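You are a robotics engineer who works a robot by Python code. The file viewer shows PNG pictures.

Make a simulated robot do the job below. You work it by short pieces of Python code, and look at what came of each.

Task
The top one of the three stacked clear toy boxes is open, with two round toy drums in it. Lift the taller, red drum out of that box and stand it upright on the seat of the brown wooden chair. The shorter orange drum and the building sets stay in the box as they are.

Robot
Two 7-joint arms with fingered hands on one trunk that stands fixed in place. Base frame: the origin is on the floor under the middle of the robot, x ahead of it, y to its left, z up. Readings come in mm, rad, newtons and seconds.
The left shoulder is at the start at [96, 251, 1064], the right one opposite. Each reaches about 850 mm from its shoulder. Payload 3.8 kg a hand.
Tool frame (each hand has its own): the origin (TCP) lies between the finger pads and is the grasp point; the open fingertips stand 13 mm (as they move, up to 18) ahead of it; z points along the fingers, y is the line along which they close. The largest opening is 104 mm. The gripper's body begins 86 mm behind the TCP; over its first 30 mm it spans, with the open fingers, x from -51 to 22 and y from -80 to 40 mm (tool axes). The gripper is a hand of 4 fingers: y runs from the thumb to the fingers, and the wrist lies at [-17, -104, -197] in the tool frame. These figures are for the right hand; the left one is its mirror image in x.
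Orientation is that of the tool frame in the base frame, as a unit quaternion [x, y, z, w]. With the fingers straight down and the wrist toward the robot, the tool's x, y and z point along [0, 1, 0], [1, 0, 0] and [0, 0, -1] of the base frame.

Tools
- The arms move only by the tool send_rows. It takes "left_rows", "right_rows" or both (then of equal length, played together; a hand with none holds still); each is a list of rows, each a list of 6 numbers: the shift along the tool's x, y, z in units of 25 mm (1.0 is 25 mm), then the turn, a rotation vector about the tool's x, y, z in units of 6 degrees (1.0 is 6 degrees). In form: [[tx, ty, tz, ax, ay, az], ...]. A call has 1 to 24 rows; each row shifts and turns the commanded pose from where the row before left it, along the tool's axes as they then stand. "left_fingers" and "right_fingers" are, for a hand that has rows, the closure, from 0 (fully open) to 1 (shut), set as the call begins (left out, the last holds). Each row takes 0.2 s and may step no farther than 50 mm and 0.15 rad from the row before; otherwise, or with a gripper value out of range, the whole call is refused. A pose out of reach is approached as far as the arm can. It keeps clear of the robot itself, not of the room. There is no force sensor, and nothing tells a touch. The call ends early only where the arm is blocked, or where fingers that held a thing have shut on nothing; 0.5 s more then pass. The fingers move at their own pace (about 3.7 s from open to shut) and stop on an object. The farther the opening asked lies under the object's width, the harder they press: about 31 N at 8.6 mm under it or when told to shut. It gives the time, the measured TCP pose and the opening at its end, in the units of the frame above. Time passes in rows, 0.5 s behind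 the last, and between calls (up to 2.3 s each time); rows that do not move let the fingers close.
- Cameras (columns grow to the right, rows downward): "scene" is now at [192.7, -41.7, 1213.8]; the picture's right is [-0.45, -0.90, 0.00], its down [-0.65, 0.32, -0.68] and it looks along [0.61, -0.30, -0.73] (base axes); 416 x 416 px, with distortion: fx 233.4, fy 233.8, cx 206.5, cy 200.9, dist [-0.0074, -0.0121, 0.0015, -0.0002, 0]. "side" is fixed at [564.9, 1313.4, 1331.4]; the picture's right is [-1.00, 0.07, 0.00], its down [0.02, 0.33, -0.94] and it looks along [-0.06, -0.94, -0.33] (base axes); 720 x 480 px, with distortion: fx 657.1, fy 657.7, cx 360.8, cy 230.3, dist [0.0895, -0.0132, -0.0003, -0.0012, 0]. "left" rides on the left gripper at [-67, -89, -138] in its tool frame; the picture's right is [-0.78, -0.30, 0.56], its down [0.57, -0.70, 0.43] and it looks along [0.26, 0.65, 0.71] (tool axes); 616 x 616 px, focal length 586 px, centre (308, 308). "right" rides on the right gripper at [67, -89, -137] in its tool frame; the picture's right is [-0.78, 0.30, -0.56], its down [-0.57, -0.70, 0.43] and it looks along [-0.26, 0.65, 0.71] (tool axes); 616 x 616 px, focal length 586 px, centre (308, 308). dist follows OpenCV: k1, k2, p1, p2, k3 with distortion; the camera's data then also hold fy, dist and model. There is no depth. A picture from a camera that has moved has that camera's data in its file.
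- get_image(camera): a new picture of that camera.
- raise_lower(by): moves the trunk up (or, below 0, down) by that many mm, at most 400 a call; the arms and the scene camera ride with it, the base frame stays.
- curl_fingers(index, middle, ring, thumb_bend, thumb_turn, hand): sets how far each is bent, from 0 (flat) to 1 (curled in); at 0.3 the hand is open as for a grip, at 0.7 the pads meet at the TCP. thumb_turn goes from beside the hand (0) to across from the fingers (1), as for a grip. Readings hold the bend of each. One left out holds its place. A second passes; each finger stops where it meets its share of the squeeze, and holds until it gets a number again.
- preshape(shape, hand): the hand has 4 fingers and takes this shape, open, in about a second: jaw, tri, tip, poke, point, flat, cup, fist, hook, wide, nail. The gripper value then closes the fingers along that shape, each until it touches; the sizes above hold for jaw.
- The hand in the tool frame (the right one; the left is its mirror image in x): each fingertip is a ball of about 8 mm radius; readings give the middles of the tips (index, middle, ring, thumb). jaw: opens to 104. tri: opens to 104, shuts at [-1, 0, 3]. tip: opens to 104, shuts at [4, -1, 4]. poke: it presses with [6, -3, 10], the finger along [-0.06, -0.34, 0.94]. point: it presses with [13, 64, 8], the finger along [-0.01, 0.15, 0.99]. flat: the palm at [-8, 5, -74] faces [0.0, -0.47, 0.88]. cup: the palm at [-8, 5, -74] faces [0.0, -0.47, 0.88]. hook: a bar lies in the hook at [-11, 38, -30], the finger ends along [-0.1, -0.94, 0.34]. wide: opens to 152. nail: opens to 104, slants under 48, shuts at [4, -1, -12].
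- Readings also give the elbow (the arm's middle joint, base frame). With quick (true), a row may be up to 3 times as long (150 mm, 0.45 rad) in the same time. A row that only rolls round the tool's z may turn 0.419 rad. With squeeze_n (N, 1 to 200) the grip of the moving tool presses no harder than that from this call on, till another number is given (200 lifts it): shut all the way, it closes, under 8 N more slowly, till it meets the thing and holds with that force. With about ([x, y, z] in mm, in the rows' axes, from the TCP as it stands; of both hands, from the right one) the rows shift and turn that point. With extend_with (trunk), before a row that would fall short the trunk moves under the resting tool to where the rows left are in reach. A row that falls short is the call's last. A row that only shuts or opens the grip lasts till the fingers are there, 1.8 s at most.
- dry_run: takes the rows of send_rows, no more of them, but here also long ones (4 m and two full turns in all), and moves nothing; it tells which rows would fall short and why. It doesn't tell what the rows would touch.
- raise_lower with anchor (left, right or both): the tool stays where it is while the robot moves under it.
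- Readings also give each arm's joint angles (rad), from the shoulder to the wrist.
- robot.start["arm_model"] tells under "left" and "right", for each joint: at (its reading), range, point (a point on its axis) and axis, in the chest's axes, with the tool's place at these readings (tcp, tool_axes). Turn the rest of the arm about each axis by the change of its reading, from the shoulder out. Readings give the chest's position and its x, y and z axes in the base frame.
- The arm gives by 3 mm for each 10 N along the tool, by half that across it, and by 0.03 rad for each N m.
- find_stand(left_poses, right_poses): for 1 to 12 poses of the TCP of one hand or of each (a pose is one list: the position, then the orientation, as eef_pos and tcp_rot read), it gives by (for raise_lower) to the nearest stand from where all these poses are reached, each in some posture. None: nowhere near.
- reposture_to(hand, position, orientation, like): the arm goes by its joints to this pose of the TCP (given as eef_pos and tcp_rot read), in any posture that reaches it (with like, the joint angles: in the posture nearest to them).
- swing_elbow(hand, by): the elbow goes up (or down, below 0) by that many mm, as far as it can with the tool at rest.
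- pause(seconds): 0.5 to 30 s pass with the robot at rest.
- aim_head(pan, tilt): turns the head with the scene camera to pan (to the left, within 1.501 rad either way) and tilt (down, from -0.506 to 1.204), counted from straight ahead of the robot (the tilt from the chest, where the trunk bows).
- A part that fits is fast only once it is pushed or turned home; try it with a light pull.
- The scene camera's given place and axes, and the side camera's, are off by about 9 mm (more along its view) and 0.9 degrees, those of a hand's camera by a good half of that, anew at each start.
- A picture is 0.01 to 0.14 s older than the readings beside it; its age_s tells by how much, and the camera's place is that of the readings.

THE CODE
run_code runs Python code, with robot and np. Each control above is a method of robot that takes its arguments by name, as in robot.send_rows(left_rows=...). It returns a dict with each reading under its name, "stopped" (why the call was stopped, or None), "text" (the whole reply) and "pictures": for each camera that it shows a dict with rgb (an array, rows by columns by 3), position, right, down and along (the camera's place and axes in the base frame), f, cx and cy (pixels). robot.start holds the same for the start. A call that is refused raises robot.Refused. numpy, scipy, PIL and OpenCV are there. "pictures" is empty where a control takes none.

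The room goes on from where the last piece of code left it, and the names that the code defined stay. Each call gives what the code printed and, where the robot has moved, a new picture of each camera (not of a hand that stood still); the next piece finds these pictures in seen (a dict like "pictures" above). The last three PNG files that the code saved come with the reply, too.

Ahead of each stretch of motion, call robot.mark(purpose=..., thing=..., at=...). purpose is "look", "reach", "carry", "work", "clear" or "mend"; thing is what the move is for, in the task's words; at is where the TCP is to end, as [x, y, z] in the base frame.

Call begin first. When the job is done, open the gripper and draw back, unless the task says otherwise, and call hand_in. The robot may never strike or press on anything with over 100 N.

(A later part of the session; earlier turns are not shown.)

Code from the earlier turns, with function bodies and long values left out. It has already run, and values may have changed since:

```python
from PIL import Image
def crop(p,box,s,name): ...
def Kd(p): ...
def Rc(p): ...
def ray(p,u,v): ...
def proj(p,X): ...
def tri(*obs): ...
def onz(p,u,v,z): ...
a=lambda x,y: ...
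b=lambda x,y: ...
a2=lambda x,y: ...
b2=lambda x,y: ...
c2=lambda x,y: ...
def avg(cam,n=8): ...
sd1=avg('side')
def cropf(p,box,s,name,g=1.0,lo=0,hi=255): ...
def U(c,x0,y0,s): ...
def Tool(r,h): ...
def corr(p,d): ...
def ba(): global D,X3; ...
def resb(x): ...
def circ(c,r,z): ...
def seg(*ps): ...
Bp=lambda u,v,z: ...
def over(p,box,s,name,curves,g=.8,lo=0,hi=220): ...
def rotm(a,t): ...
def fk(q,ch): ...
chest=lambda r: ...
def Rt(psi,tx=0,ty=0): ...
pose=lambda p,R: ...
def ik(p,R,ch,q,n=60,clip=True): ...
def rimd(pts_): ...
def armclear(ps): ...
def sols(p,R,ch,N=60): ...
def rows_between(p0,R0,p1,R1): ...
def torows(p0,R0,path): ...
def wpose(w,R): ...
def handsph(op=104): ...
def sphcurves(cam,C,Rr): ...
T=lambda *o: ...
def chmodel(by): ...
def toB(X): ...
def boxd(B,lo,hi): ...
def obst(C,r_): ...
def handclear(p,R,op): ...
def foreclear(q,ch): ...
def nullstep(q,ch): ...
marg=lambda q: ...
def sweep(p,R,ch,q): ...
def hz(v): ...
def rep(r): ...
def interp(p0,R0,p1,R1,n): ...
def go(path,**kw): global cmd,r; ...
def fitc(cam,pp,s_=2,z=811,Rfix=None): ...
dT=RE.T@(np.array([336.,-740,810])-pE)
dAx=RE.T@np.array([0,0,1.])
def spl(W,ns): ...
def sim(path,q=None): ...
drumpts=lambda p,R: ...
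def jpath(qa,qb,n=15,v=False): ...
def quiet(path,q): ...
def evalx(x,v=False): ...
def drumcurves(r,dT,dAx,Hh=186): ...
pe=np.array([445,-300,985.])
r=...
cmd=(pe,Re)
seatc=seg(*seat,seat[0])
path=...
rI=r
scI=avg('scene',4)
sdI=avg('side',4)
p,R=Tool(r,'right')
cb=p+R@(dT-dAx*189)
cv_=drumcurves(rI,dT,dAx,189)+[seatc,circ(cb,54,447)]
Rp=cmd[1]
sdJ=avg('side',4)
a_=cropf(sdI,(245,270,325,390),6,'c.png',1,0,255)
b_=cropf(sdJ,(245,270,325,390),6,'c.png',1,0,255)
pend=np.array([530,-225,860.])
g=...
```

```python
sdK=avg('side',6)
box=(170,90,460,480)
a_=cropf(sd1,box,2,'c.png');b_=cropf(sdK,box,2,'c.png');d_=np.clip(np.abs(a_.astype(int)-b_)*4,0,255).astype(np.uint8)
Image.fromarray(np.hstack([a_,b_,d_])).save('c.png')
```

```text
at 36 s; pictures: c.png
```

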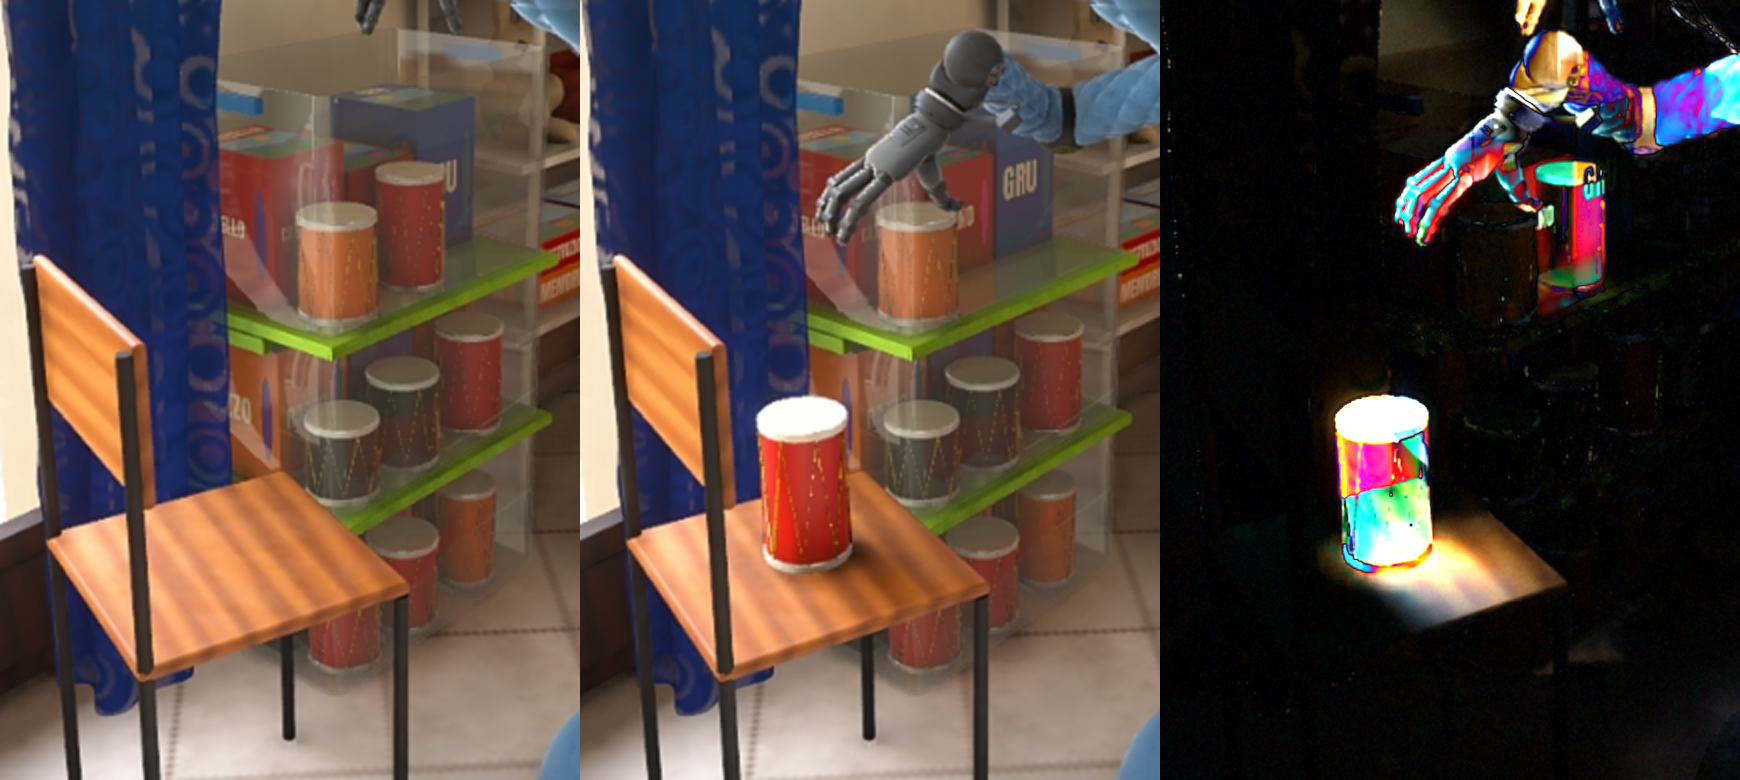

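Request:
hand_in()

```text
Handed in.
```

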